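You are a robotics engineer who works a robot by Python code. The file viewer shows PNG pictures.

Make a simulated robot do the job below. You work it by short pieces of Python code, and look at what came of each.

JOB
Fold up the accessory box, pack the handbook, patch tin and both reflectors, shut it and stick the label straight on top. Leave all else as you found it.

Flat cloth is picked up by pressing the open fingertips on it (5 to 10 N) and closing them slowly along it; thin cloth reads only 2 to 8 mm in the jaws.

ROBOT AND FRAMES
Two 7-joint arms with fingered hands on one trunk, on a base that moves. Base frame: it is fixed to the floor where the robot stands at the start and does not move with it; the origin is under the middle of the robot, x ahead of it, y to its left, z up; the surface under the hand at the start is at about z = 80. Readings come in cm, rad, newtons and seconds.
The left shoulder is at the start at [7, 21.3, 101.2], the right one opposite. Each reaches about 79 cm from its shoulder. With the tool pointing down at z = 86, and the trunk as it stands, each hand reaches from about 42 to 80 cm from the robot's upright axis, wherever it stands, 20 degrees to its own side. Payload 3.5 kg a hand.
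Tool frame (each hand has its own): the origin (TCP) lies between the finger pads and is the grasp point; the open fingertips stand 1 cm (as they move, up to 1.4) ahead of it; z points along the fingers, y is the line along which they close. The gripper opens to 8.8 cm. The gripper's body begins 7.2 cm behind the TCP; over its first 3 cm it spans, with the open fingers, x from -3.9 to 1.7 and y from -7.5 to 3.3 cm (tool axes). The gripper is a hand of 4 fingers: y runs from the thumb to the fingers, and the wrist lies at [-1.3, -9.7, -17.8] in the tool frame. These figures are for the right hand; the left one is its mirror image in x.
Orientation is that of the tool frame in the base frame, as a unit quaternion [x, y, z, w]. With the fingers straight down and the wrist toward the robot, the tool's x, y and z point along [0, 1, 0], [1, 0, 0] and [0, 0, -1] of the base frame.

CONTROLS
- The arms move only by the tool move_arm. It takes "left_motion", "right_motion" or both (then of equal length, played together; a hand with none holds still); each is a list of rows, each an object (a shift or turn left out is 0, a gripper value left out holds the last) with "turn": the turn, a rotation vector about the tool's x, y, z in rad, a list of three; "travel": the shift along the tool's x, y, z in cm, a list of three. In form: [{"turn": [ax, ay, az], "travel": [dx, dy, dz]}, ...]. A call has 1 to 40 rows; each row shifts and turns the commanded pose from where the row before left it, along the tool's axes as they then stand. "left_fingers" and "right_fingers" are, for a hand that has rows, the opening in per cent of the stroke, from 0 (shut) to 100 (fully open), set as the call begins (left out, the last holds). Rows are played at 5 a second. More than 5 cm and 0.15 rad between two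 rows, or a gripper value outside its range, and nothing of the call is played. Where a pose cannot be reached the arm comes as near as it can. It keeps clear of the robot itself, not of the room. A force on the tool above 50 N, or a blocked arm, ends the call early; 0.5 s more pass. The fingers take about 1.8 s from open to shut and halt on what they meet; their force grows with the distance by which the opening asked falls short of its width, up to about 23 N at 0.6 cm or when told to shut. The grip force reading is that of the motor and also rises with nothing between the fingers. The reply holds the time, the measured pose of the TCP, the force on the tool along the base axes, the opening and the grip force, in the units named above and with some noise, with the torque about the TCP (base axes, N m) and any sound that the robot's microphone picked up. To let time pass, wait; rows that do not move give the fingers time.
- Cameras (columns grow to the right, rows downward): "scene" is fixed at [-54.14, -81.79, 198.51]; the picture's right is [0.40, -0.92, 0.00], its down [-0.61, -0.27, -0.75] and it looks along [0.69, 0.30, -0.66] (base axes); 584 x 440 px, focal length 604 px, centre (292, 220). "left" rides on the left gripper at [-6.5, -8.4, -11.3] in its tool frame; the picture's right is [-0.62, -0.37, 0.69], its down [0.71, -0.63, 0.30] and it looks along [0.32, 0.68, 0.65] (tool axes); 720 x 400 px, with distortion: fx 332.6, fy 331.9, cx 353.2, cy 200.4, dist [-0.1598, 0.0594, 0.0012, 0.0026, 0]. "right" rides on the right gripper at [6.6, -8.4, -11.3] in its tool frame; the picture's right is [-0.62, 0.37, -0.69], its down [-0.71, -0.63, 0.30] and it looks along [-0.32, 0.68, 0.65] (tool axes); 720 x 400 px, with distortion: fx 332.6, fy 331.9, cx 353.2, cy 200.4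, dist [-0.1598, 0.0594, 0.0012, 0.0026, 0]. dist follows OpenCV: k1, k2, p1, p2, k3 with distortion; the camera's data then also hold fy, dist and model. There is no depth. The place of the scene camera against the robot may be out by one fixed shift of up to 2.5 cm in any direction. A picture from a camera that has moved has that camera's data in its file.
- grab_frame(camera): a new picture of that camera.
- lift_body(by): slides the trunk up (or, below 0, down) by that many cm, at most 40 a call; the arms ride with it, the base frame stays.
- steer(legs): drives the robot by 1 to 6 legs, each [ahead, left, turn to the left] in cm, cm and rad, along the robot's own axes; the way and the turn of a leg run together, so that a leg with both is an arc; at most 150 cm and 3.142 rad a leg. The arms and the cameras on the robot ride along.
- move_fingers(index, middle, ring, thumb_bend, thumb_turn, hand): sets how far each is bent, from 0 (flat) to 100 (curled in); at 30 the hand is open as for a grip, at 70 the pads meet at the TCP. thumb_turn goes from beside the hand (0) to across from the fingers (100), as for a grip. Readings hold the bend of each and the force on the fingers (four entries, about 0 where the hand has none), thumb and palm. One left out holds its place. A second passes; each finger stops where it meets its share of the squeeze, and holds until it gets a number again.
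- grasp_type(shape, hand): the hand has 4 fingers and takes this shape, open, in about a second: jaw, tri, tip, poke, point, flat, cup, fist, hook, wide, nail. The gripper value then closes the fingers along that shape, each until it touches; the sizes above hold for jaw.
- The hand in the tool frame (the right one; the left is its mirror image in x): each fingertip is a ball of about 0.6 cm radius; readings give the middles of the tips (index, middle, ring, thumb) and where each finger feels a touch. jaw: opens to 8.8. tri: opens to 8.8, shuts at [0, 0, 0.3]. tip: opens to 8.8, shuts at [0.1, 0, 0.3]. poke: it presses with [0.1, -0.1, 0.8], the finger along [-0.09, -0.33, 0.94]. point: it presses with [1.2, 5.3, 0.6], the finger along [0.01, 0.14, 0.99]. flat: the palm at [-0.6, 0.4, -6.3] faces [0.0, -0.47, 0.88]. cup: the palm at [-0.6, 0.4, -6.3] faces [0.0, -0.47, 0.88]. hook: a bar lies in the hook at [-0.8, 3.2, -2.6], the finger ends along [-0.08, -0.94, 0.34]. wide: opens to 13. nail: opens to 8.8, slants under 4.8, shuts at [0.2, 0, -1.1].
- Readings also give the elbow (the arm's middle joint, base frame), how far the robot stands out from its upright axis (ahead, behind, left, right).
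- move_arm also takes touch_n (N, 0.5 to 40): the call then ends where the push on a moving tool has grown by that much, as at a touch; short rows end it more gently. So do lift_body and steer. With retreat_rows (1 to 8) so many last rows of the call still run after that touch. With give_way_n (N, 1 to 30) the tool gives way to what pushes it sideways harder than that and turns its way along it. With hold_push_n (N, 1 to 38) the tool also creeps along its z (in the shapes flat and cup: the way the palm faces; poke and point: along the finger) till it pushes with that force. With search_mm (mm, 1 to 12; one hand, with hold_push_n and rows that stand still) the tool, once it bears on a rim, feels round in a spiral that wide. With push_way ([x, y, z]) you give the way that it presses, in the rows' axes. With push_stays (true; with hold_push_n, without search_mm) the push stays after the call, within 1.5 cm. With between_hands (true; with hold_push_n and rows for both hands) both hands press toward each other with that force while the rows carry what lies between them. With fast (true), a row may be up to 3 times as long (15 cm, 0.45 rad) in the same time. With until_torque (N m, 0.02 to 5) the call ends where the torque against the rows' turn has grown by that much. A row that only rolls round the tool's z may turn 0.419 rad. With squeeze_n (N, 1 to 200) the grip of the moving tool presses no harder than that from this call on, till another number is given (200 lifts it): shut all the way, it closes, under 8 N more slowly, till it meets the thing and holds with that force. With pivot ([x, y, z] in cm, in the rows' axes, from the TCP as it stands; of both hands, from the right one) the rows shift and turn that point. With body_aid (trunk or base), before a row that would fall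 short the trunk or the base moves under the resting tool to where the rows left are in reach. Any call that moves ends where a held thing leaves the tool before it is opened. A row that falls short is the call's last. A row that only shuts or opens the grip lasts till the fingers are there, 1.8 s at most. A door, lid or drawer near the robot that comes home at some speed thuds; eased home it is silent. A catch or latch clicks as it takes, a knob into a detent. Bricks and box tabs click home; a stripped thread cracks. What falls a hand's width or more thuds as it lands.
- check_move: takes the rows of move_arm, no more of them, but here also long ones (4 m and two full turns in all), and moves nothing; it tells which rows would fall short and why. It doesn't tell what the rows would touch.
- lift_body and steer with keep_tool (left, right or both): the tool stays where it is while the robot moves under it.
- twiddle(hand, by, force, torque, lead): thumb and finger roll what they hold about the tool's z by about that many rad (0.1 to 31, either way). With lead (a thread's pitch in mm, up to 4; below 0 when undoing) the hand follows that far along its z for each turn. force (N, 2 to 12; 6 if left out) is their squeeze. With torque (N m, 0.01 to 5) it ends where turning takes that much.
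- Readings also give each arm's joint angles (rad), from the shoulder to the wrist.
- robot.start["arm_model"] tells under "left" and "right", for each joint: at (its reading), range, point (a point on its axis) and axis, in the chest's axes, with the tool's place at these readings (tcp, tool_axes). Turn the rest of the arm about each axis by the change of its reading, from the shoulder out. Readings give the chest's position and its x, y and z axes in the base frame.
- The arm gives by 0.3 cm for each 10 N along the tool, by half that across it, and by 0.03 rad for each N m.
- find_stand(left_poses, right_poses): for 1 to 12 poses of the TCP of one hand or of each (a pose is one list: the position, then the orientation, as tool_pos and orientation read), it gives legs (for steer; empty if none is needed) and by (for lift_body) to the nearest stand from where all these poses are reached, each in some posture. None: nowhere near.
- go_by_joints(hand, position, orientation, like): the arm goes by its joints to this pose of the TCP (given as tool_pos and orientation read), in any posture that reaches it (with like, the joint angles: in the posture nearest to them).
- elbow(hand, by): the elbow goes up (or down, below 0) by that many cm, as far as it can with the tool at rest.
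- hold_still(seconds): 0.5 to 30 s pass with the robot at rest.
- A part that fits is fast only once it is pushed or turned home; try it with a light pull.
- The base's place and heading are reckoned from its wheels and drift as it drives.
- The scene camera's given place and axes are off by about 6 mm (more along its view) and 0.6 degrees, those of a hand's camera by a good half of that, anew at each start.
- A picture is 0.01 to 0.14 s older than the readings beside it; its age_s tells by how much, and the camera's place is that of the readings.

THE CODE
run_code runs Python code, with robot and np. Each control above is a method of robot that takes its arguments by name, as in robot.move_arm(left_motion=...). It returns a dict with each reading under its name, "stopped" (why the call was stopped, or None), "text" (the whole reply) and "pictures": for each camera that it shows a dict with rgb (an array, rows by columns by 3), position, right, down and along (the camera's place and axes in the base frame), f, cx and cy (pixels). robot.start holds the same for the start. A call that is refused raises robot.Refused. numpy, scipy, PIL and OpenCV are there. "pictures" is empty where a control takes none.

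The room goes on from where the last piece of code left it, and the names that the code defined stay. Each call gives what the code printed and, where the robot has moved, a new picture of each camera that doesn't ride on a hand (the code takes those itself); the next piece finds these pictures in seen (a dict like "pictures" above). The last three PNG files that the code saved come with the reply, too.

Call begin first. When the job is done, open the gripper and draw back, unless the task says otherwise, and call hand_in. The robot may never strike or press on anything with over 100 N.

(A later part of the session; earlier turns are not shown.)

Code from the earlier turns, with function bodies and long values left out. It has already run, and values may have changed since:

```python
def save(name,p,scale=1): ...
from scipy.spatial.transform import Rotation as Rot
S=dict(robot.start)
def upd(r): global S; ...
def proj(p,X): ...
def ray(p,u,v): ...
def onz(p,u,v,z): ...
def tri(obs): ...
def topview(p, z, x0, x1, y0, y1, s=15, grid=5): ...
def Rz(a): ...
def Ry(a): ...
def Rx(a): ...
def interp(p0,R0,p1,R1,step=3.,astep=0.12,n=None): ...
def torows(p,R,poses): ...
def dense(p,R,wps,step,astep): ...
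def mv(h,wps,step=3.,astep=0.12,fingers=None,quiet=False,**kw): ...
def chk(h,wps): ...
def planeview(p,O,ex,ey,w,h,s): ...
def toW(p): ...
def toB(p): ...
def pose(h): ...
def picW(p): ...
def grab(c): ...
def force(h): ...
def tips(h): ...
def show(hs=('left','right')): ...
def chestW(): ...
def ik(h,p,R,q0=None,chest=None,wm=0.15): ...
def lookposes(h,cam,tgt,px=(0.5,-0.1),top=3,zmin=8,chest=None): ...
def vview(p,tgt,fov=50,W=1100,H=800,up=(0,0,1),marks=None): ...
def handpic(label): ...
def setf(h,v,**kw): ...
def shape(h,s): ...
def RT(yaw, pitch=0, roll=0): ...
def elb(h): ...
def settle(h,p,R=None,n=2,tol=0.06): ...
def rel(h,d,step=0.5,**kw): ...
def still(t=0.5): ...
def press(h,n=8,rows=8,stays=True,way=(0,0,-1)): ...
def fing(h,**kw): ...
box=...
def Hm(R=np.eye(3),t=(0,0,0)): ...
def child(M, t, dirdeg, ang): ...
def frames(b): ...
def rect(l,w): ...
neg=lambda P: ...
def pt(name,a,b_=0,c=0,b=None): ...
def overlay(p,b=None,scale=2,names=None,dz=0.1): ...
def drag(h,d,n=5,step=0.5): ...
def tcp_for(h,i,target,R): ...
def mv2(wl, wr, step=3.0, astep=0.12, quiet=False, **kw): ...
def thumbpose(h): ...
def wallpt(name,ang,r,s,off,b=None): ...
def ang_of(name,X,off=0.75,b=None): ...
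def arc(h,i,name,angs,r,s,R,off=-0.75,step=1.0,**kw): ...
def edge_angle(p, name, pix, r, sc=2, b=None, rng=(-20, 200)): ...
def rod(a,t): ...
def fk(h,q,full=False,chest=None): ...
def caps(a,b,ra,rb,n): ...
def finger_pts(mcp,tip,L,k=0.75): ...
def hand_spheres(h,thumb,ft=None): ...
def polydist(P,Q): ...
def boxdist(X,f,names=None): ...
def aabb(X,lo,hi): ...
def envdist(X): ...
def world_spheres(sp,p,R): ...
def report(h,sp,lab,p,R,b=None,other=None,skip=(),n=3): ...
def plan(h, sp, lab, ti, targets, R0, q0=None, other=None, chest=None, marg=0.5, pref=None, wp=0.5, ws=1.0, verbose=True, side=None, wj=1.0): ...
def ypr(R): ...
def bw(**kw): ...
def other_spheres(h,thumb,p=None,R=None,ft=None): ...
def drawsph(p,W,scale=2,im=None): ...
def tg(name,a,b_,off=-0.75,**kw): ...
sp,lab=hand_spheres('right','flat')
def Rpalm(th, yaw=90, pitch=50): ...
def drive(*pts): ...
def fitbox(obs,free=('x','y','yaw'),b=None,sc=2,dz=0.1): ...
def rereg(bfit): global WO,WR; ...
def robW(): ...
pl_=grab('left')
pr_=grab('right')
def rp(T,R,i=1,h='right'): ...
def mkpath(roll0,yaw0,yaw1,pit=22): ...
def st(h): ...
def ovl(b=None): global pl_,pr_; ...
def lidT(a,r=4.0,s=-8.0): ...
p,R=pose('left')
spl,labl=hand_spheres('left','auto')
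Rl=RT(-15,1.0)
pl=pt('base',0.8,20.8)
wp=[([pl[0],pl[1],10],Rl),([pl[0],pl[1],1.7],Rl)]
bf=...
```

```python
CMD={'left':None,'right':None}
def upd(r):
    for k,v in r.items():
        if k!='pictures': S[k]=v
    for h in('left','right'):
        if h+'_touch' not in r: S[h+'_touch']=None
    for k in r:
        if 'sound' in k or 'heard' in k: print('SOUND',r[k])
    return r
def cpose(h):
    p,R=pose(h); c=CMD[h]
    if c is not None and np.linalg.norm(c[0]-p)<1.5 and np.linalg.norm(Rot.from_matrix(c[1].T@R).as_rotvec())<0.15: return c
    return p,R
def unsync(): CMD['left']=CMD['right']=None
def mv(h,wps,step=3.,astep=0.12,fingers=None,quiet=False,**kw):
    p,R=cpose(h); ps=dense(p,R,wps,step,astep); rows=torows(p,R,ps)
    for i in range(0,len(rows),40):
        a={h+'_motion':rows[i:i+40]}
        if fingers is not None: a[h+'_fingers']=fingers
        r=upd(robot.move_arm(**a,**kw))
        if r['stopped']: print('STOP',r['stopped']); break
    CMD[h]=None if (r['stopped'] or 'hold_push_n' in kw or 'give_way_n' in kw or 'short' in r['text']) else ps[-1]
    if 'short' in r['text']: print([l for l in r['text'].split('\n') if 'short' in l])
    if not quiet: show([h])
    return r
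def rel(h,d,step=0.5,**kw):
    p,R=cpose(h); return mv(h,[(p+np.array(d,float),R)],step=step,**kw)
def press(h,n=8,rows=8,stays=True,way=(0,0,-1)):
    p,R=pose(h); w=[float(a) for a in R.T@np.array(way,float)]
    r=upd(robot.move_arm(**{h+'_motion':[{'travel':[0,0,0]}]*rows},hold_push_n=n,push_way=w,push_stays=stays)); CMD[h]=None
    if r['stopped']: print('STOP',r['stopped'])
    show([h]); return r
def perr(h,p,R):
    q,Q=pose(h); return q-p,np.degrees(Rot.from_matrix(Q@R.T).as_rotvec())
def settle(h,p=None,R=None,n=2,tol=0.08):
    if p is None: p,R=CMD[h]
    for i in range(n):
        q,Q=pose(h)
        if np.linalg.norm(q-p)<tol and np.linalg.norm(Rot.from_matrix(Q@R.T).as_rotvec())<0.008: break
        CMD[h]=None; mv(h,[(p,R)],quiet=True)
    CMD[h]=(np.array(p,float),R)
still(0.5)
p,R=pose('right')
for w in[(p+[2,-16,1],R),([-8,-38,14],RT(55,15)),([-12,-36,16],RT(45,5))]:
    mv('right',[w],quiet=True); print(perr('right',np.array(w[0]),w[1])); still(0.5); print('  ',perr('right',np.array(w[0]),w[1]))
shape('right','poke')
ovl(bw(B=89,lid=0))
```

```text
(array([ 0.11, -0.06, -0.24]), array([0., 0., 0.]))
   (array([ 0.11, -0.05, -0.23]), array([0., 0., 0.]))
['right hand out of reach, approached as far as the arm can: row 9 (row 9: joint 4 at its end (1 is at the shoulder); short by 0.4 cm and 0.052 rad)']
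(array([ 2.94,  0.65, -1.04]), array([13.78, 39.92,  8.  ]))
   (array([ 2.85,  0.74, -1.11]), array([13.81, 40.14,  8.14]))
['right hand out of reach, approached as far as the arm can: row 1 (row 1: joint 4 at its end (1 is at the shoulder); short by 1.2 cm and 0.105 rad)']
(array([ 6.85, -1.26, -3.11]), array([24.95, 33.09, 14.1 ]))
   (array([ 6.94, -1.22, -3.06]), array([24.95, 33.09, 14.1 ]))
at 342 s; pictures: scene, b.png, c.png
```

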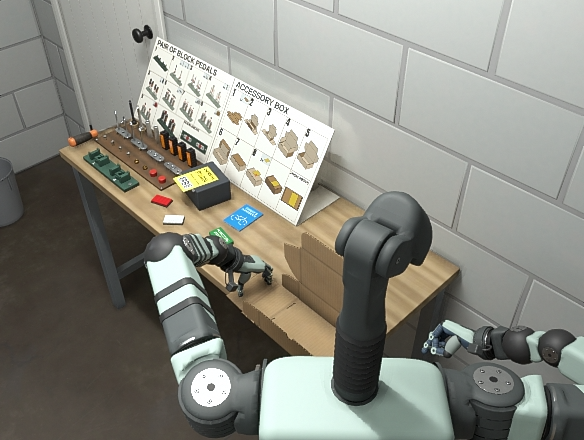

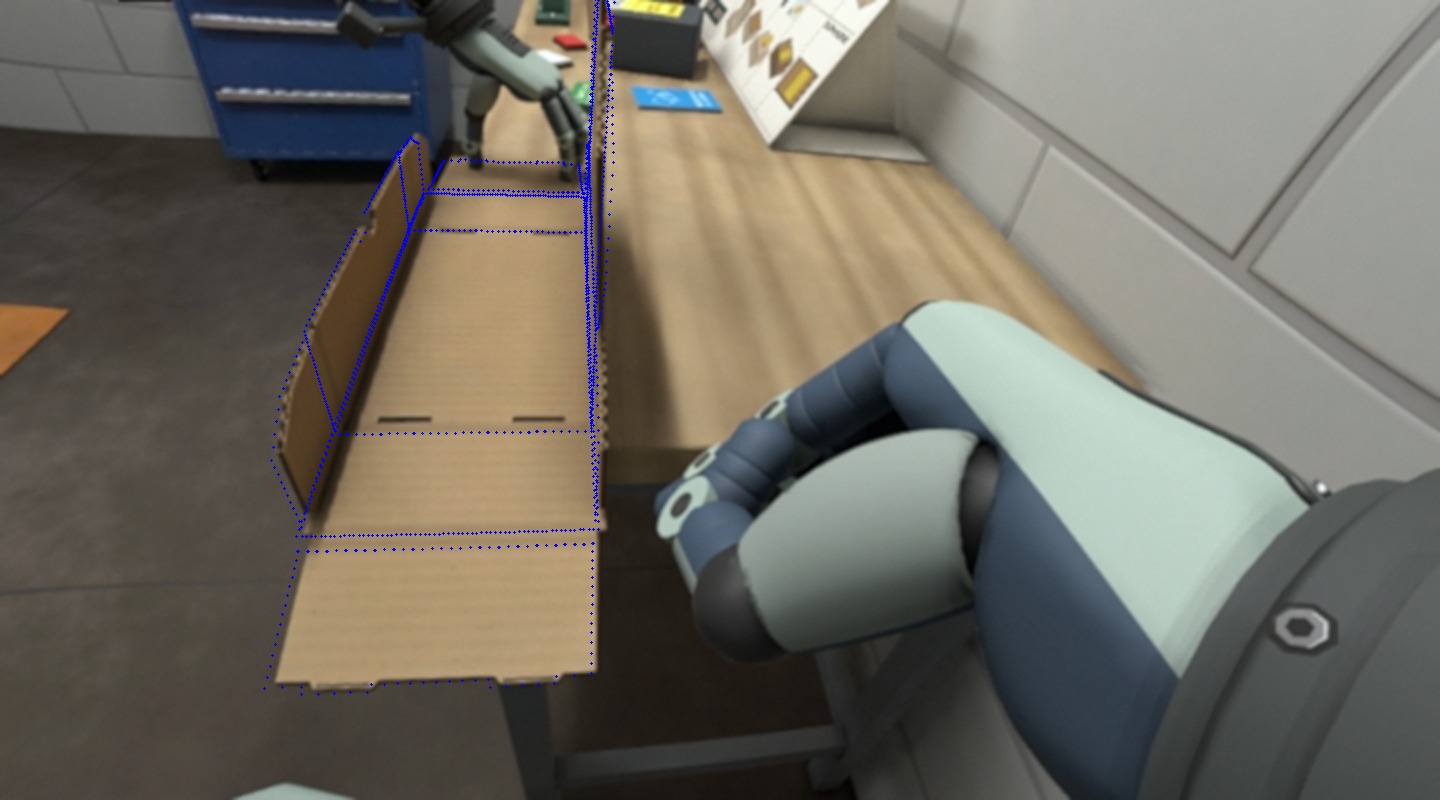

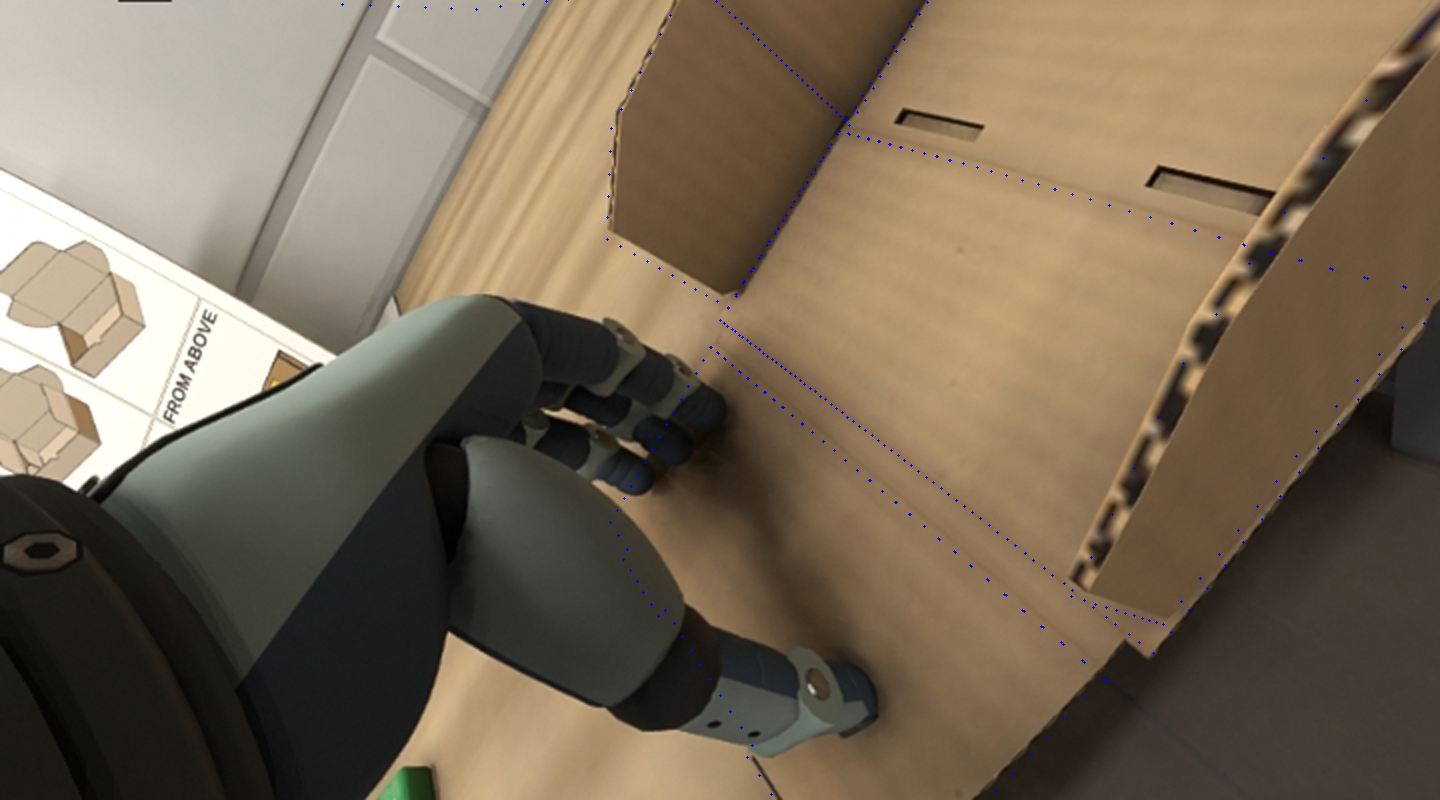

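```python
box['B']=89; box['lid']=1
rel('left',[0,0,3],step=1.5,quiet=True)
p,R=pose('left'); mv('left',[([-12,13,12],R),([-14,10,22],RT(0))])
p,R=pose('right'); mv('right',[([2,-42,18],RT(70,10)),([6,-40,22],RT(55,0))])
r=upd(robot.lift_body(by=9)); unsync(); show()
def drive(*pts):
    for X,Y,H in pts:
        x,y,h=robW(); d=Rz(-h)@[X-x,Y-y,0]; dh=np.radians(H-h); legs=[]
        if np.hypot(d[0],d[1])>0.4: legs.append([float(d[0]),float(d[1]),0])
        if abs(dh)>0.01: legs.append([0,0,float(dh)])
        if legs:
            r=upd(robot.steer(legs=legs))
            if r['stopped']: print('STOP',r['stopped']); break
    unsync(); print('rob',np.array(robW()),'chest',chestW()[0])
drive((-63,-45,0),(-63,-10,-2)); show()
ovl()
```

```text
STOP stopped in row 2 (left hand): the held thing left the tool; the commanded pose is now the measured one
  left p [-14.09   9.86  22.03] F [-1.04 -0.07 -0.8 ] w 6.45 ff [0.0, 0.0, 0.0, 0.0, 0.0, 0.1] j [ 2.54  0.51  0.21  1.66  0.02 -0.48 -0.97]
['right hand out of reach, approached as far as the arm can: row 1 (row 1: joint 4 at its end (1 is at the shoulder); short by 0.6 cm and 0.052 rad)']
  right p [ -4.33 -37.69  13.29] F [-0.99 -0.79 -0.4 ] w 0.02 ff [0.1, 0.1, 0.0, 0.0, 0.1, 0.0] j [ 1.39  1.79  1.52  2.52  0.48 -0.09 -0.98]
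  left p [-14.12   9.85  30.84] F [ 0.19 -1.1   0.9 ] w 6.45 ff [0.0, 0.0, 0.0, 0.1, 0.0, 0.0] j [ 2.54  0.51  0.21  1.66  0.02 -0.49 -0.97]
  right p [ -4.2  -37.58  22.27] F [-0.62  0.52 -0.7 ] w 0.02 ff [0.1, 0.0, 0.0, 0.1, 0.1, 0.1] j [ 1.43  1.79  1.48  2.52  0.49 -0.09 -0.98]
rob [-62.81  -9.46  -2.18] chest [-62.53  -9.76  42.78]
  left p [-5.43 10.78 31.01] F [-0.5   0.77  0.6 ] w 6.45 ff [0.1, 0.0, 0.1, 0.0, 0.1, 0.1] j [ 2.54  0.51  0.21  1.66  0.02 -0.48 -0.97]
  right p [-31.12 -30.4   22.13] F [-0.53 -0.3   0.4 ] w 0.02 ff [0.0, 0.0, 0.0, 0.1, 0.0, 0.0] j [ 1.43  1.79  1.48  2.52  0.49 -0.09 -0.98]
at 355 s; pictures: scene, b.png, c.png
```

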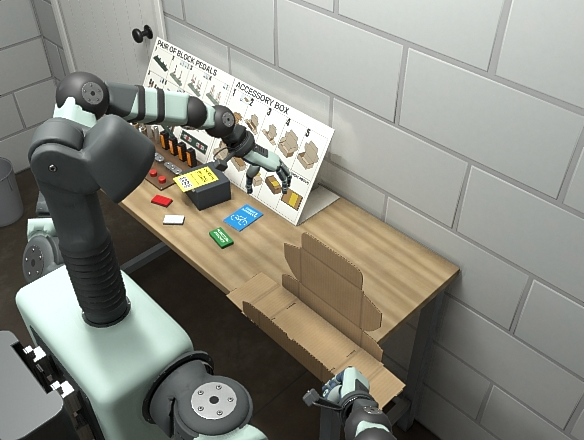

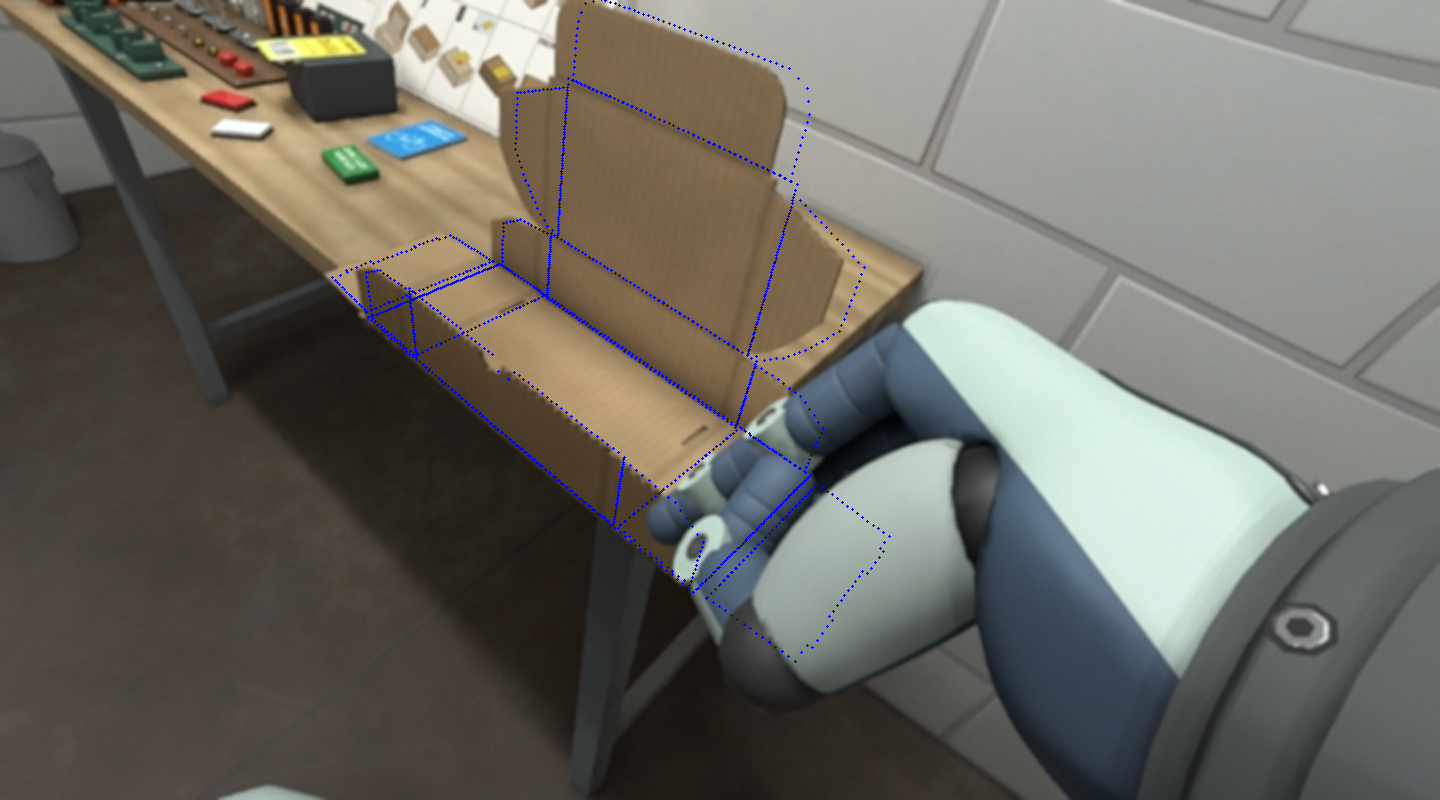

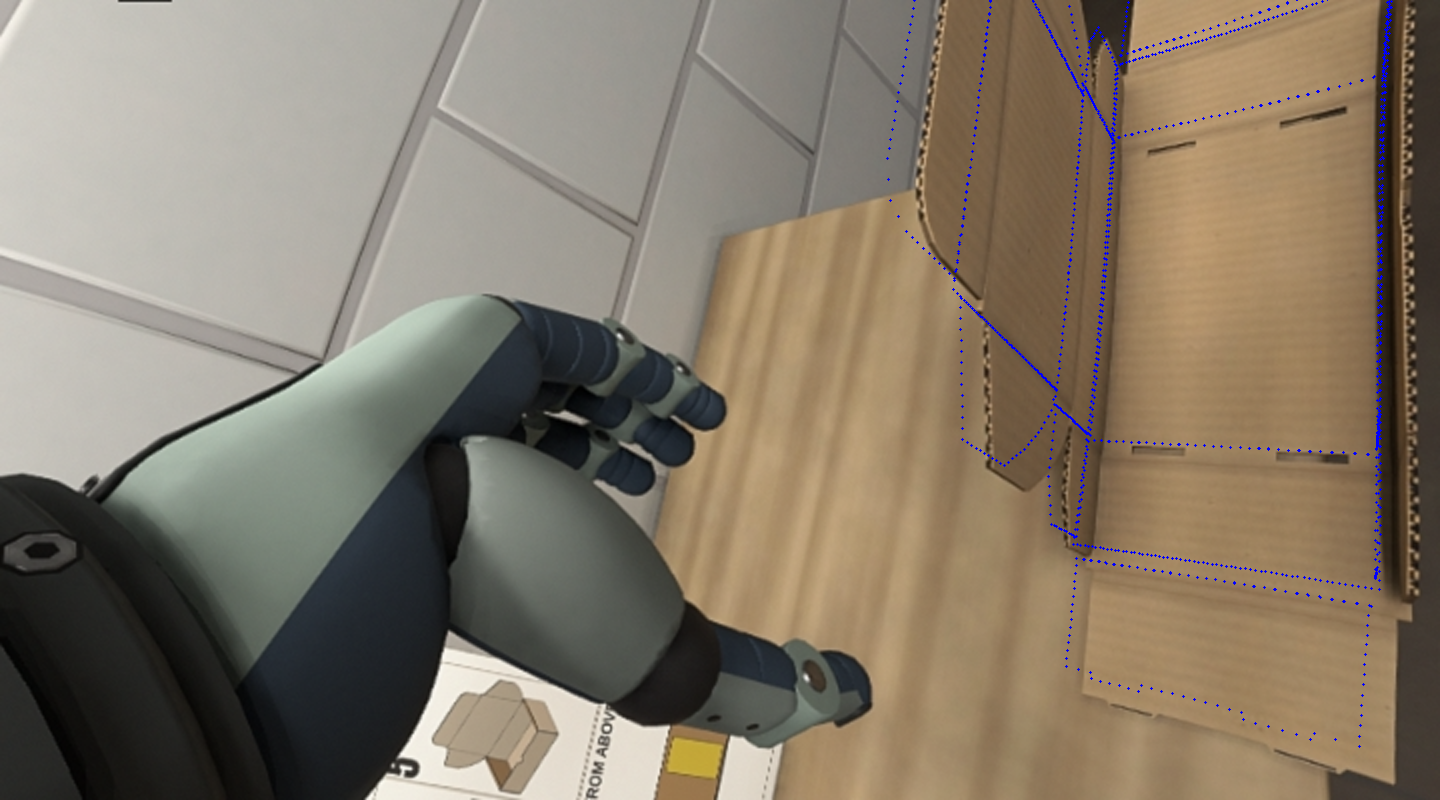

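```python
_mv=mv
class Short(Exception): pass
def mv(h,wps,ok=False,**kw):
    r=_mv(h,wps,**kw)
    if not ok and 'touch_n' not in kw and (r['stopped'] or 'short' in r['text']): raise Short(str(r['stopped']))
    return r
def lift(h,dz=3):
    z=pose(h)[0][2]+dz
    for i in range(3):
        p,R=pose(h); CMD[h]=None
        r=mv(h,[([p[0],p[1],z],R)],step=1.5,quiet=True,ok=True)
        if not r['stopped']: break
bf=fitbox([(pl_,'base',3.5,-10.2,1172,148),(pl_,'base',-3.5,-10.2,1314,117),(pl_,'base',3.5,10.2,1158,451),(pl_,'base',-3.5,10.2,1312,457),(pl_,'L3',6.2,-6.15,1085,692),(pl_,'L3',6.2,6.15,1394,782),(pr_,'base',3.5,-10.2,695,436)])
rereg(bf); print(robW())
print(chk('right',[([-20,-34,18],RT(25,5)),([-16,-32,14],RT(20,0))]))
```

```text
{'x': np.float64(-12.13), 'y': np.float64(-8.99), 'yaw': np.float64(-2.49)} res [[-0.2, -0.5], [-1.0, -0.4], [-0.1, -0.3], [-0.5, 0.1], [-2.5, -0.7], [1.4, 0.3], [-2.0, 1.3]]
(np.float64(-62.22655453777616), np.float64(-9.850109264599654), np.float64(-2.9522104896446653))
every row is in reach
right fingertips at the last pose, as now bent (base frame): [[19.3, -68.2, 93.8], [18.9, -69.2, 98.0], [18.6, -70.5, 98.8], [18.9, -67.9, 97.6]]
at 355 s; pictures: scene
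```

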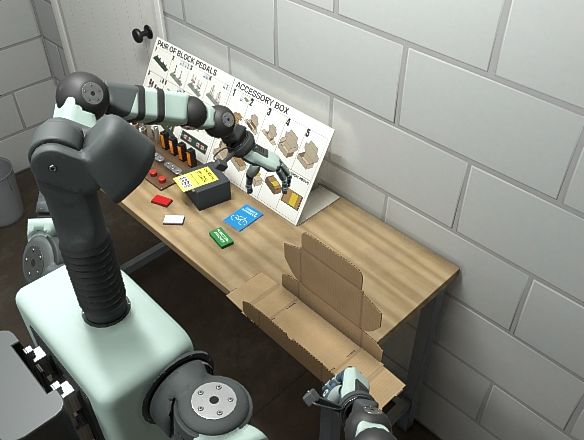

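```python
mv('right',[([-20,-34,18],RT(25,5)),([-18,-32,14],RT(20,0))])
def pointer(h):
    shape(h,'point'); still(0.8); fing(h,index=5); still(0.5); print(S[h+'_fingertips'])
pointer('right'); spr,labr=hand_spheres('right','point')
shape('left','jaw'); spl,labl=hand_spheres('left','jaw')
def hold(h,bx_,by_,yaw,n=14,zup=12,pitch=1.0,panel='base'):
    R=RT(yaw+box['yaw'],pitch); p=pt(panel,bx_,by_); 
    mv(h,[([p[0],p[1],zup],R)],quiet=True); mv(h,[([p[0],p[1],1.6],R)],step=1.5,quiet=True)
    press(h,n,rows=10)
Rl=RT(-75+box['yaw'],1); pl=pt('base',-0.6,3.5,1)
for z in(0,5,11): print(report('left',spl,labl,pl+[0,0,z],Rl,skip=('t0','t1','t2','t3','f0','f1','f2'),n=5))
mv('left',[([-14,2,22],RT(-50))])
hold('left',-0.6,3.5,-75)
ES={'FR':-1,'FL':1,'BL':-1,'BR':1}
def earT(e,a,r=4.7,z=2.4,off=-0.75,**kw): return tg(e,r,ES[e]*z,off,**{e:a},**kw)
oth=other_spheres('left','jaw')
EA=[0,20,45,70,95,110,125]
T=[earT('FR',0,off=-2.5)]+[earT('FR',a) for a in EA]
prefs=[RT(15+a*0.6,-5) for a in [0]+EA]
outFR=plan('right',spr,labr,0,T,prefs[0],other=oth,pref=prefs,wp=2,ws=0.5)
T=[earT('BR',0,r=8,off=-2,FR=88),earT('BR',0,off=-1.6,FR=88)]+[earT('BR',a,FR=88) for a in EA]
prefs=[RT(110-a*0.3,-5) for a in [0,0]+EA]
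outBR=plan('right',spr,labr,0,T,prefs[0],other=oth,pref=prefs,wp=2,ws=0.5)
```

```text
right p [-18.17 -32.09  14.24] F [-0.9   0.74 -0.1 ] w 0.02 ff [0.0, 0.0, 0.0, 0.0, 0.1, 0.1] j [ 1.42  1.11  1.55  2.19  0.91  0.51 -1.09]
[[0.76, 6.56, -0.7], [-0.78, -0.61, -4.81], [-2.1, -0.88, -5.2], [1.45, 2.69, -2.26]]
th/base 0.7 th/env 1.0 th/L 2.3 palm/lid 3.1 palm/B 3.5
palm/lid 3.1 wrist/lid 3.9 wrist/DL 4.0 wrist/T 4.0 th/F 4.0
palm/lid 3.1 palm/T 3.1 wrist/T 4.0 palm/DL 4.9 wrist/lid 5.5
  left p [-14.14   2.13  21.75] F [ 0.4   0.36 -0.4 ] w 8.81 ff [0.0, 0.0, 0.0, 0.0, 0.1, 0.0] j [ 2.48  0.46  0.24  2.09 -0.02 -0.04 -1.01]
  left p [-12.02  -6.57   1.03] F [-1.99  5.02 14.8 ] w 8.71 ff [0.0, 11.8, 0.0, 0.1, 3.1, 0.0] j [ 1.68  0.2   0.34  1.43 -0.33 -0.18 -1.41]
0 tip [-21.59 -24.76   2.57] err 0.00 ypr [17. -7.  2.] jm 0.28 f0/FR 1.8 f0/R 3.5 f0/R2 4.1
1 tip [-19.84 -24.86   2.56] err 0.00 ypr [15. -4. -0.] jm 0.31 f0/FR 0.1 f0/R 2.8 f0/R2 3.4
2 tip [-18.19 -24.93   2.54] err 0.00 ypr [25. -5. -1.] jm 0.40 f0/FR 0.1 f0/R 2.7 f0/R2 3.2
3 tip [-16.26 -24.22   2.52] err 0.00 ypr [40. -5. -1.] jm 0.56 f0/FR 0.1 f0/R 2.7 t3/R 3.5
4 tip [-14.8  -22.76   2.51] err 0.00 ypr [55. -5. -1.] jm 0.74 f0/FR 0.1 f0/R 2.7 f0/env 3.0
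5 tip [-14.11 -20.82   2.51] err 0.00 ypr [70. -5. -1.] jm 0.92 f0/FR 0.1 f0/R 2.7 f0/base 2.7
6 tip [-14.11 -19.58   2.51] err 0.00 ypr [80. -5. -0.] jm 0.95 f0/FR 0.1 f0/base 2.7 f0/R 2.9
7 tip [-14.43 -18.38   2.51] err 0.00 ypr [89. -5. -0.] jm 0.84 f0/FR 0.1 f0/base 2.7 t3/FR 2.7
0 tip [ -3.85 -29.08   2.51] err 0.00 ypr [103. -12.  -9.] jm 0.30 f0/BR 1.8 f0/R2 3.3 f0/R3 3.3
1 tip [ -4.06 -25.76   2.52] err 0.00 ypr [103. -11.  -8.] jm 0.30 f0/BR 0.6 t3/BR 1.9 th/BR 2.5
2 tip [ -4.91 -25.71   2.54] err 0.01 ypr [ 89. -13.   5.] jm 0.29 f0/BR 0.1 t3/BR 1.2 th/BR 1.8
3 tip [ -6.55 -25.59   2.57] err 0.01 ypr [98. -6.  1.] jm 0.30 f0/BR 0.1 t3/BR 2.1 th/BR 2.7
4 tip [ -8.39 -24.67   2.6 ] err 0.00 ypr [99. -3.  3.] jm 0.50 f0/BR 0.2 f1/DR 2.4 palm/DR 2.6
5 tip [ -9.67 -23.05   2.62] err 0.01 ypr [93. -3.  4.] jm 0.70 f0/BR 0.2 palm/DR 1.5 f2/DR 1.6
6 tip [-10.15 -21.05   2.63] err 0.00 ypr [84. -4.  2.] jm 0.74 f0/BR 0.1 palm/DR 0.7 f2/DR 1.1
7 tip [-10.   -19.81   2.63] err 0.00 ypr [78. -4.  0.] jm 0.76 f0/BR 0.1 palm/DR 0.8 f2/DR 1.3
8 tip [ -9.54 -18.66   2.62] err 0.00 ypr [73. -4. -0.] jm 0.76 f0/BR 0.1 palm/DR 0.8 t3/FR 1.0
at 371 s; pictures: scene
```

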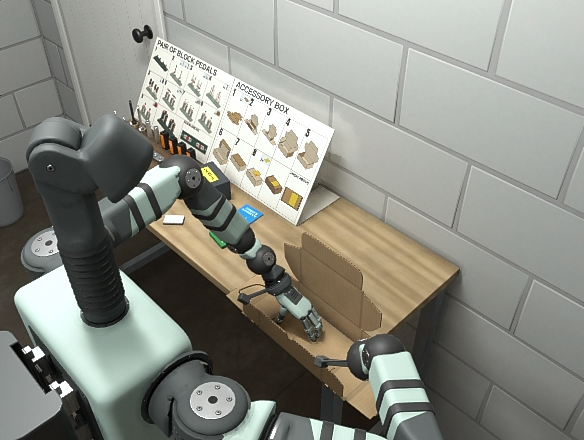

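```python
fing('right',index=0); still(0.5); print(S['right_fingertips']); spr,labr=hand_spheres('right','point')
def runplan(h,out,ti=0,step=1.2,groups=None,**kw):
    idx=groups or [[i] for i in range(len(out))]
    for g in idx:
        mv(h,[out[i][:2] for i in g],step=step,quiet=True,**kw); print(g,tips(h)[ti],end=' '); st(h)
T=[earT('FR',0,off=-2.5)]+[earT('FR',a) for a in EA]
prefs=[RT(25+a*0.5,-3) for a in [0]+EA]
outFR=plan('right',spr,labr,0,T,prefs[0],other=oth,pref=prefs,wp=2,ws=0.5)
up=(outFR[0][0]+[0,0,8],outFR[0][1])
t=chk('right',[up]+[o[:2] for o in outFR]).split('\n')[0]; print(t); assert t.startswith('every')
mv('right',[up,outFR[0][:2]],step=2.5); settle('right')
runplan('right',outFR,groups=[[1],[2],[3],[4],[5],[6,7]])
still(1); ovl(bw(FR=123))
```

```text
[[1.0, 8.1, -2.1], [-0.78, -0.61, -4.81], [-2.1, -0.88, -5.2], [1.45, 2.69, -2.26]]
0 tip [-21.59 -24.76   2.57] err 0.00 ypr [25. -3.  0.] jm 0.30 f0/FR 2.1 f0/R 3.6 f0/R2 4.1
1 tip [-19.84 -24.86   2.56] err 0.00 ypr [25. -3. -0.] jm 0.34 f0/FR 0.3 f0/R 2.8 f0/R2 3.3
2 tip [-18.19 -24.93   2.54] err 0.00 ypr [34. -3. -0.] jm 0.45 f0/FR 0.4 f0/R 2.6 f0/R2 3.0
3 tip [-16.26 -24.22   2.52] err 0.00 ypr [46. -3. -1.] jm 0.61 f0/FR 0.4 t3/R2 2.3 t3/R3 2.4
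4 tip [-14.8  -22.76   2.51] err 0.00 ypr [59. -3. -1.] jm 0.79 f0/FR 0.4 th/R3 2.0 t3/R2 2.1
5 tip [-14.11 -20.82   2.51] err 0.00 ypr [71. -3. -1.] jm 0.96 f0/FR 0.4 th/R 2.0 th/R2 2.0
6 tip [-14.11 -19.58   2.51] err 0.00 ypr [79. -3. -0.] jm 0.98 f0/FR 0.4 th/R 2.0 t3/R 2.1
7 tip [-14.43 -18.38   2.51] err 0.00 ypr [87. -3. -0.] jm 0.91 f0/FR 0.4 th/R 2.0 t3/R 2.1
every row is in reach
  right p [-28.71 -29.06   1.1 ] F [-0.85  0.02  0.2 ] w 4.04 ff [0.1, 0.1, 0.1, 0.1, 0.1, 0.0] j [ 1.03  1.12  1.28  2.23  0.26  0.77 -1.62]
[1] [-19.96 -25.01   2.39]    F [ 0.38 -0.18 -0.2 ] ff [0.0, 0.0, 0.0, 0.0, 0.1, 0.0] other [-1.76  1.07 14.9 ] [0.0, 8.9, 0.1, 0.0, 4.5, 0.0]
[2] [-17.92 -25.     2.82]    F [-1.43  0.13 -0.8 ] ff [1.1, 0.0, 0.0, 0.1, 0.1, 0.0] other [-0.3   2.33 13.3 ] [0.1, 9.1, 0.1, 0.1, 4.2, 0.0]
[3] [-16.12 -24.35   2.44]    F [-0.94 -0.33  0.5 ] ff [1.1, 0.1, 0.0, 0.1, 0.1, 0.0] other [-0.56  2.77 13.4 ] [0.0, 8.9, 0.0, 0.0, 4.1, 0.0]
[4] [-14.07 -22.78   3.37]    F [-1.04 -0.37 -0.2 ] ff [0.8, 0.0, 0.0, 0.0, 0.0, 0.0] other [-1.17  3.3  12.6 ] [0.0, 9.1, 0.0, 0.1, 4.2, 0.0]
[5] [-13.44 -21.23   2.48]    F [-0.02 -0.54 -0.4 ] ff [0.9, 0.0, 0.0, 0.1, 0.0, 0.1] other [-1.52  1.58 14.4 ] [0.0, 9.2, 0.1, 0.0, 4.3, 0.0]
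[6, 7] [-14.29 -18.12   2.75]    F [ 0.58 -0.43 -0.6 ] ff [1.1, 0.0, 0.1, 0.1, 0.1, 0.0] other [-1.42  1.3  13.6 ] [0.0, 9.3, 0.0, 0.1, 4.2, 0.0]
at 387 s; pictures: scene, b.png, c.png
```

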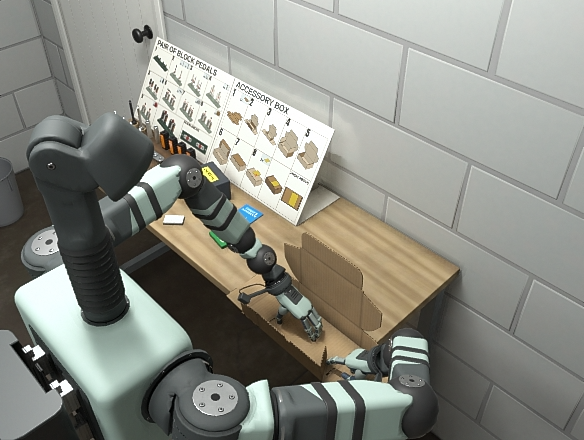

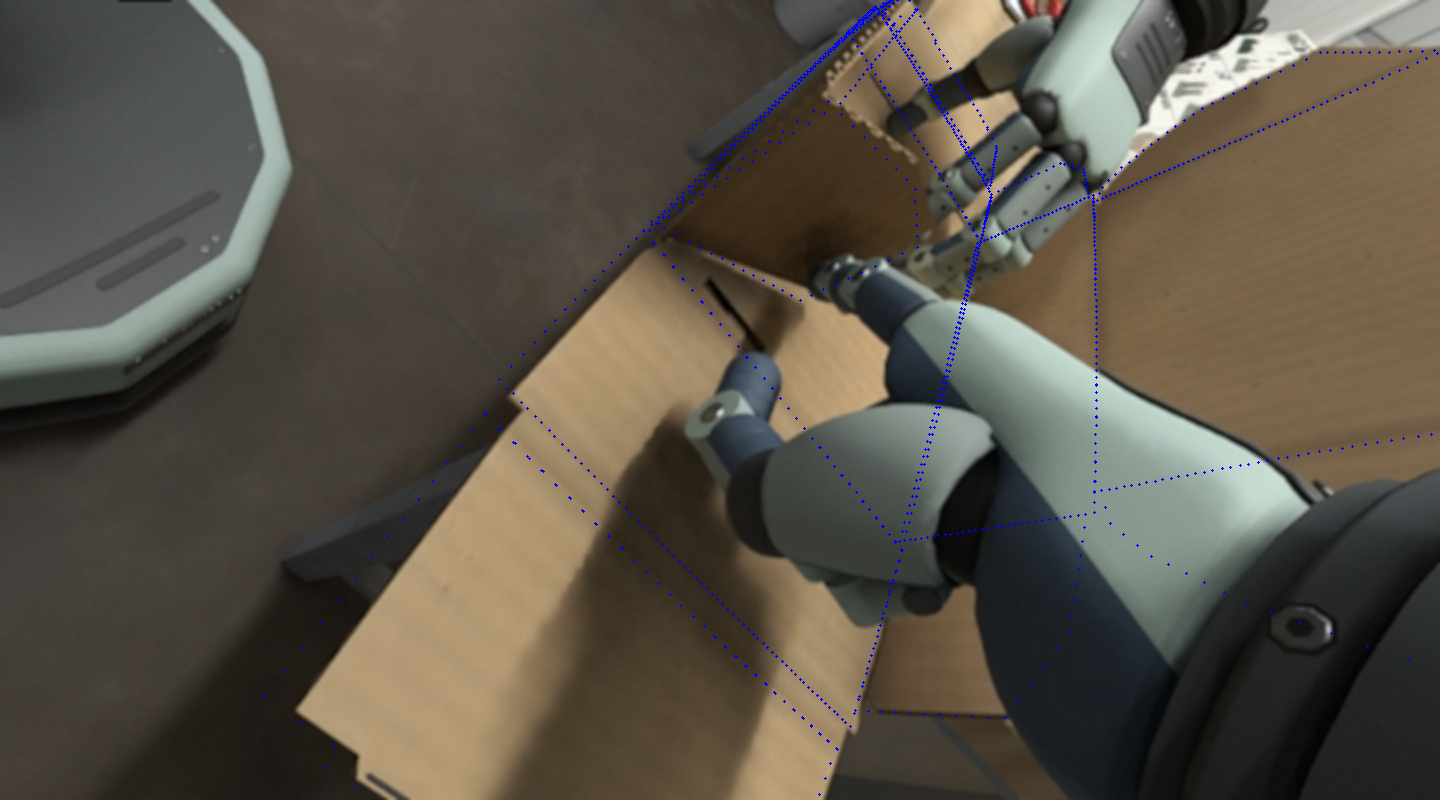

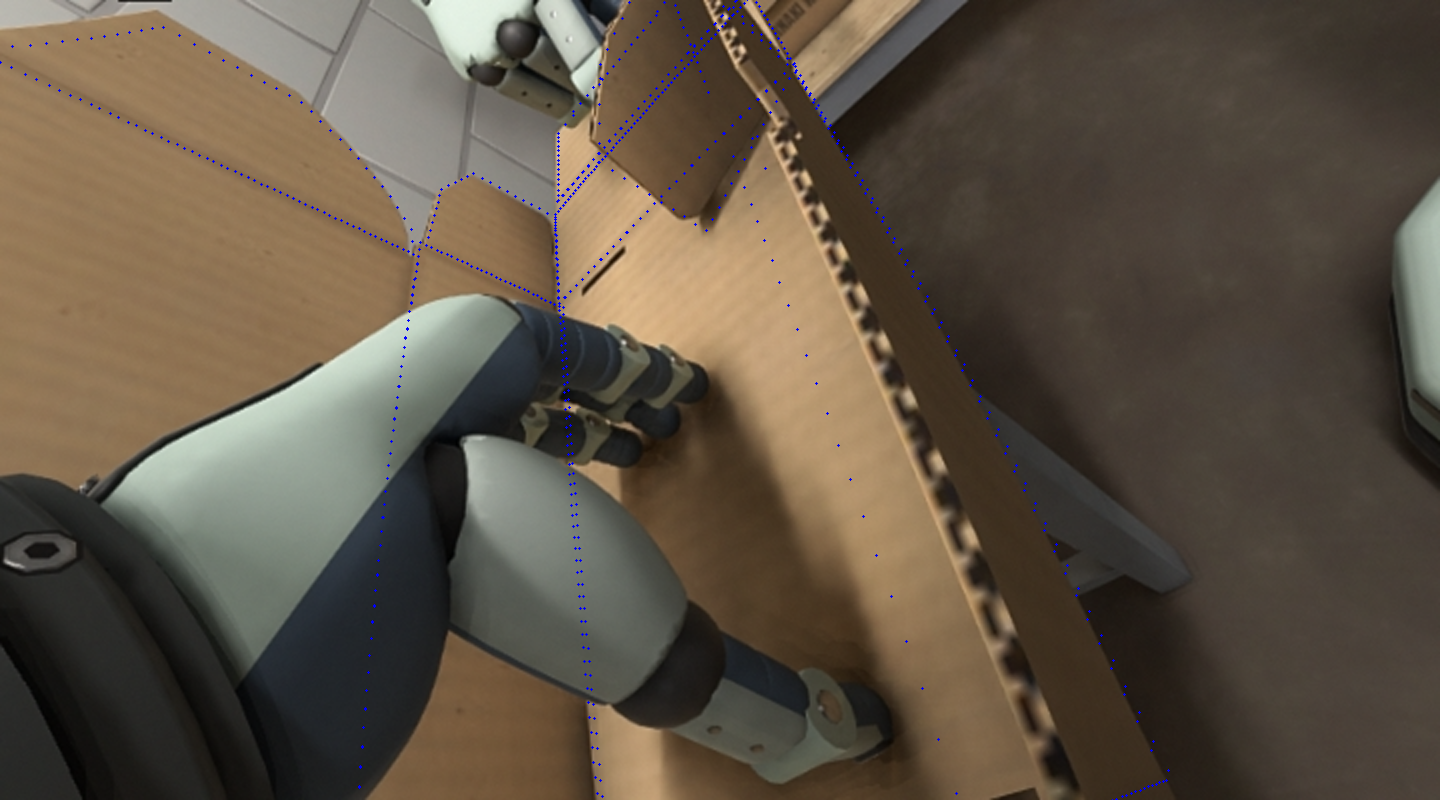

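```python
runplan('right',outFR,groups=[[6],[5],[4]])
p,R=cpose('right'); mv('right',[(p+[0,-3,3],R)])
ovl(bw(FR=88,F=87))
p,R=cpose('right')
for i in range(2):
  for d,a in[([0,-2,2],-15),([0,0,0],0)]:
    w=(p+d,Rz(a)@R); mv('right',[w],step=1.2,quiet=True); e=perr('right',*w); still(0.6); print(e,perr('right',*w))
```

```text
[6] [-14.12 -20.21   1.89]    F [ 0.09 -1.45  0.  ] ff [0.2, 0.1, 0.0, 0.1, 0.0, 0.0] other [-1.06  0.9  13.7 ] [0.0, 8.7, 0.0, 0.0, 5.0, 0.0]
[5] [-14.16 -20.99   2.29]    F [ 0.38 -0.18 -0.4 ] ff [0.0, 0.0, 0.1, 0.0, 0.0, 0.0] other [-0.84  1.19 14.4 ] [0.1, 6.8, 0.0, 0.1, 7.3, 0.1]
[4] [-14.88 -22.77   2.36]    F [-1.18  0.64  0.  ] ff [0.0, 0.0, 0.0, 0.0, 0.1, 0.0] other [-1.27  2.1  14.2 ] [0.0, 8.7, 0.0, 0.0, 5.6, 0.0]
  right p [-18.19 -33.33   3.79] F [ 0.85 -0.02 -0.5 ] w 4.01 ff [0.0, 0.0, 0.1, 0.1, 0.0, 0.0] j [ 1.32  1.03  1.34  1.77  0.6  -0.01 -2.  ]
(array([ 0.03, -0.19, -0.08]), array([ 0.25, -0.17,  0.05])) (array([ 0.06, -0.16, -0.09]), array([-0.  , -0.22,  0.31]))
(array([-0.13, -0.29, -0.12]), array([-0.21, -0.5 , -0.1 ])) (array([-0.11, -0.33, -0.14]), array([-0.09, -0.4 , -0.26]))
(array([-0.08, -0.15, -0.15]), array([-0.06, -0.45, -0.2 ])) (array([-0.08, -0.14, -0.17]), array([-0.06, -0.45, -0.1 ]))
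(array([ 0.14, -0.18, -0.16]), array([-0.18, -0.27,  0.05])) (array([ 0.11, -0.2 , -0.16]), array([-0.07, -0.28, -0.  ]))
at 402 s; pictures: scene, b.png, c.png
```

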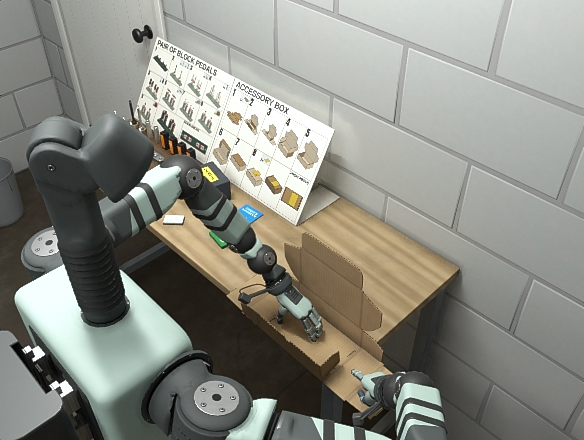

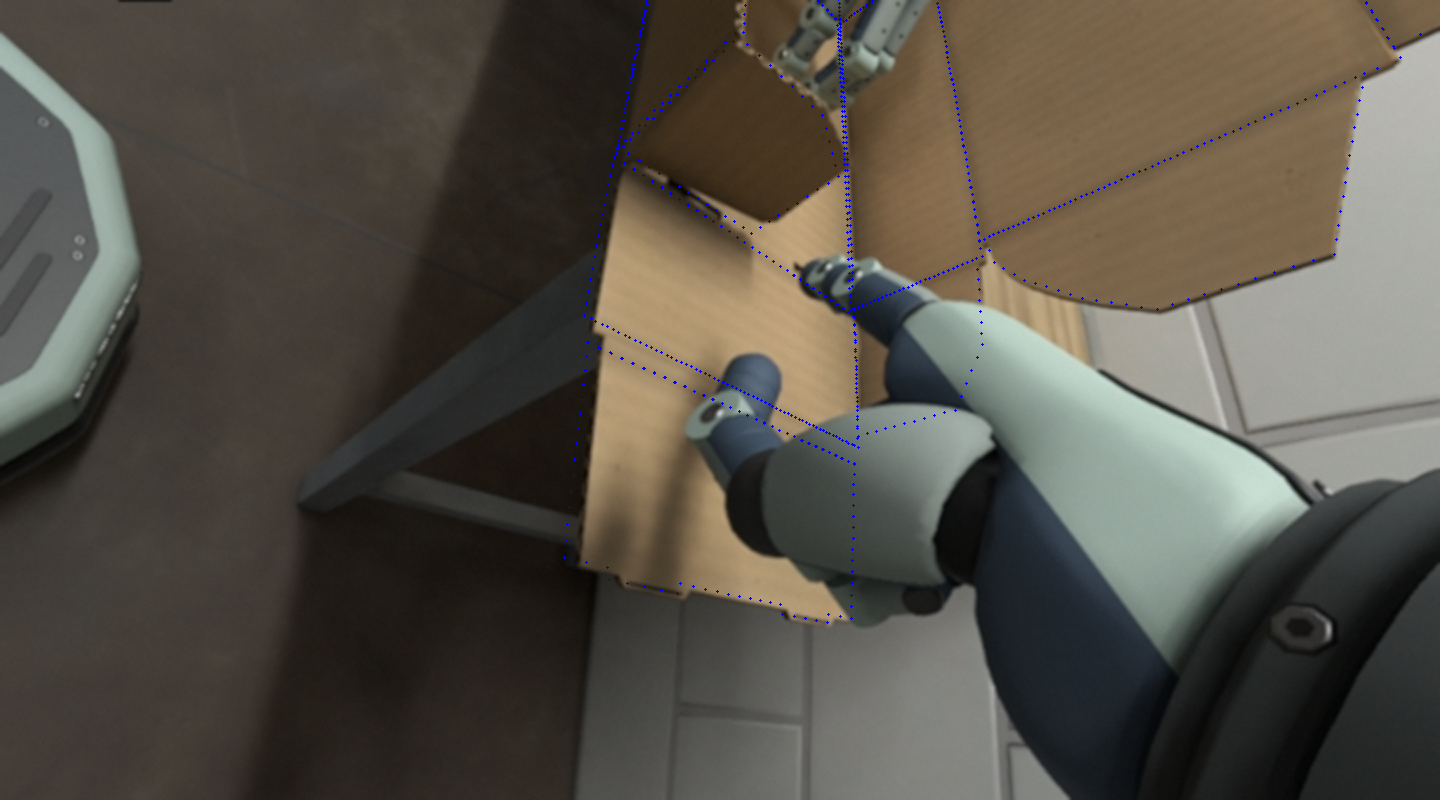

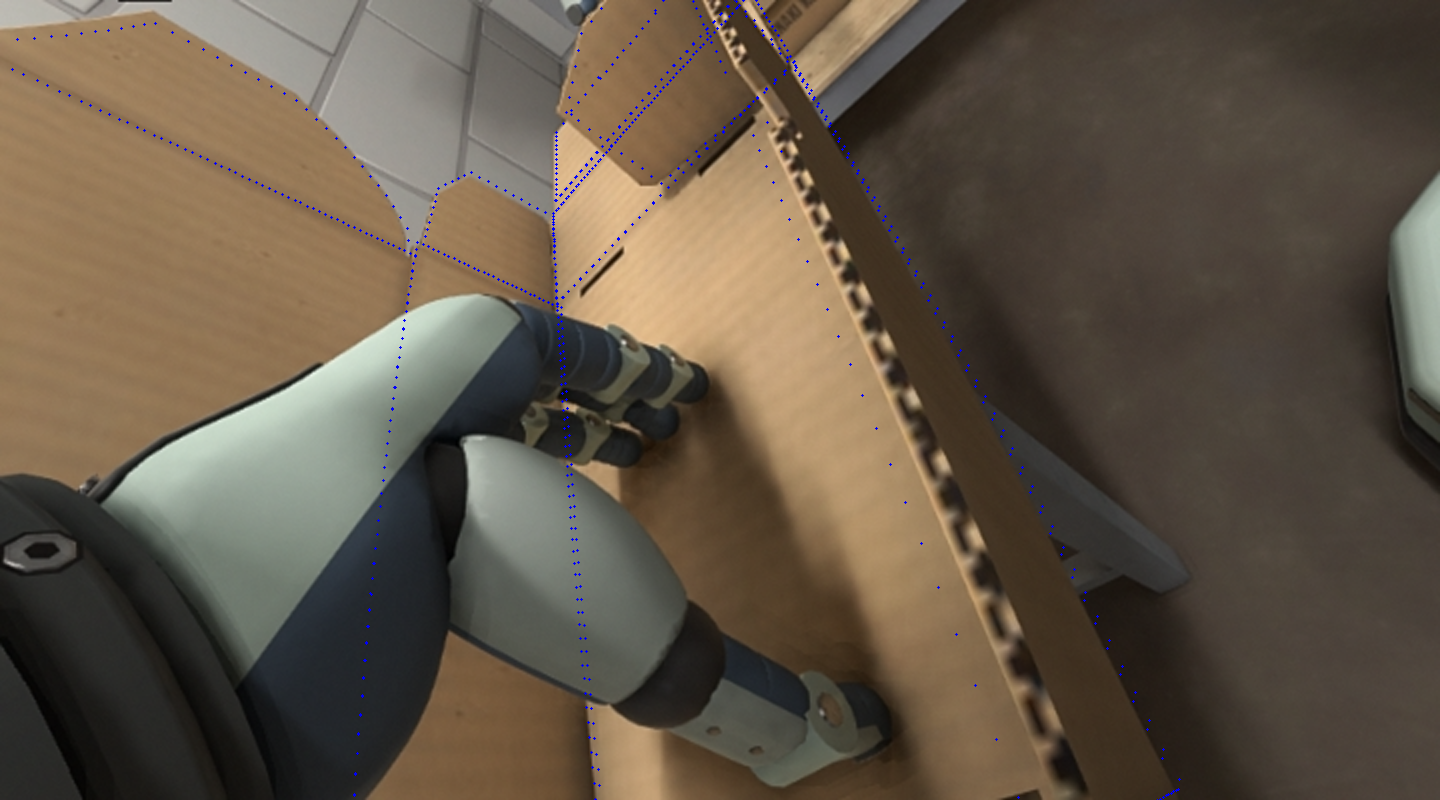

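```python
box['FR']=93; box['F']=85.5
EA=[0,20,45,70,95,108,120]
T=[earT('BR',0,r=9,off=-2),earT('BR',0,off=-1.6)]+[earT('BR',a) for a in EA]
prefs=[RT(102-a*0.22,-3) for a in [0,0]+EA]
outBR=plan('right',spr,labr,0,T,prefs[0],other=oth,pref=prefs,wp=2,ws=0.5)
p,R=cpose('right')
pre=[(p+[0,-5,0],R),(outBR[0][0]+[0,-1,3],outBR[0][1])]
t=chk('right',pre+[o[:2] for o in outBR]).split('\n')[0]; print(t)
```

```text
0 tip [ -3.9  -30.08   2.51] err 0.00 ypr [ 94. -10.  -9.] jm 0.30 f0/BR 2.9 f0/R3 3.4 t3/R3 3.7
1 tip [ -4.06 -25.76   2.52] err 0.00 ypr [95. -8. -7.] jm 0.30 f0/BR 0.9 f0/R 3.0 t3/R3 3.2
2 tip [ -4.91 -25.71   2.54] err 0.01 ypr [ 93. -13.   1.] jm 0.29 f0/BR 0.1 f0/R 2.8 t3/BR 3.0
3 tip [ -6.55 -25.59   2.57] err 0.00 ypr [96. -5. -1.] jm 0.30 f0/BR 0.2 t3/R3 2.3 th/R3 2.3
4 tip [ -8.39 -24.67   2.6 ] err 0.00 ypr [95. -1.  2.] jm 0.46 f0/BR 0.4 th/R3 2.0 t3/R3 2.0
5 tip [ -9.67 -23.05   2.62] err 0.00 ypr [90. -1.  3.] jm 0.75 f0/BR 0.5 th/R3 1.9 t3/R3 2.0
6 tip [-10.15 -21.05   2.63] err 0.00 ypr [83. -2.  2.] jm 0.80 f0/BR 0.4 th/R2 2.1 th/R 2.1
7 tip [-10.04 -19.97   2.63] err 0.00 ypr [79. -3.  0.] jm 0.81 f0/BR 0.4 f0/FR 2.1 th/R 2.1
8 tip [ -9.73 -19.03   2.63] err 0.00 ypr [76. -3.  0.] jm 0.81 f0/BR 0.4 palm/DR 1.8 f2/DR 2.0
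every row is in reach
at 404 s; pictures: scene
```

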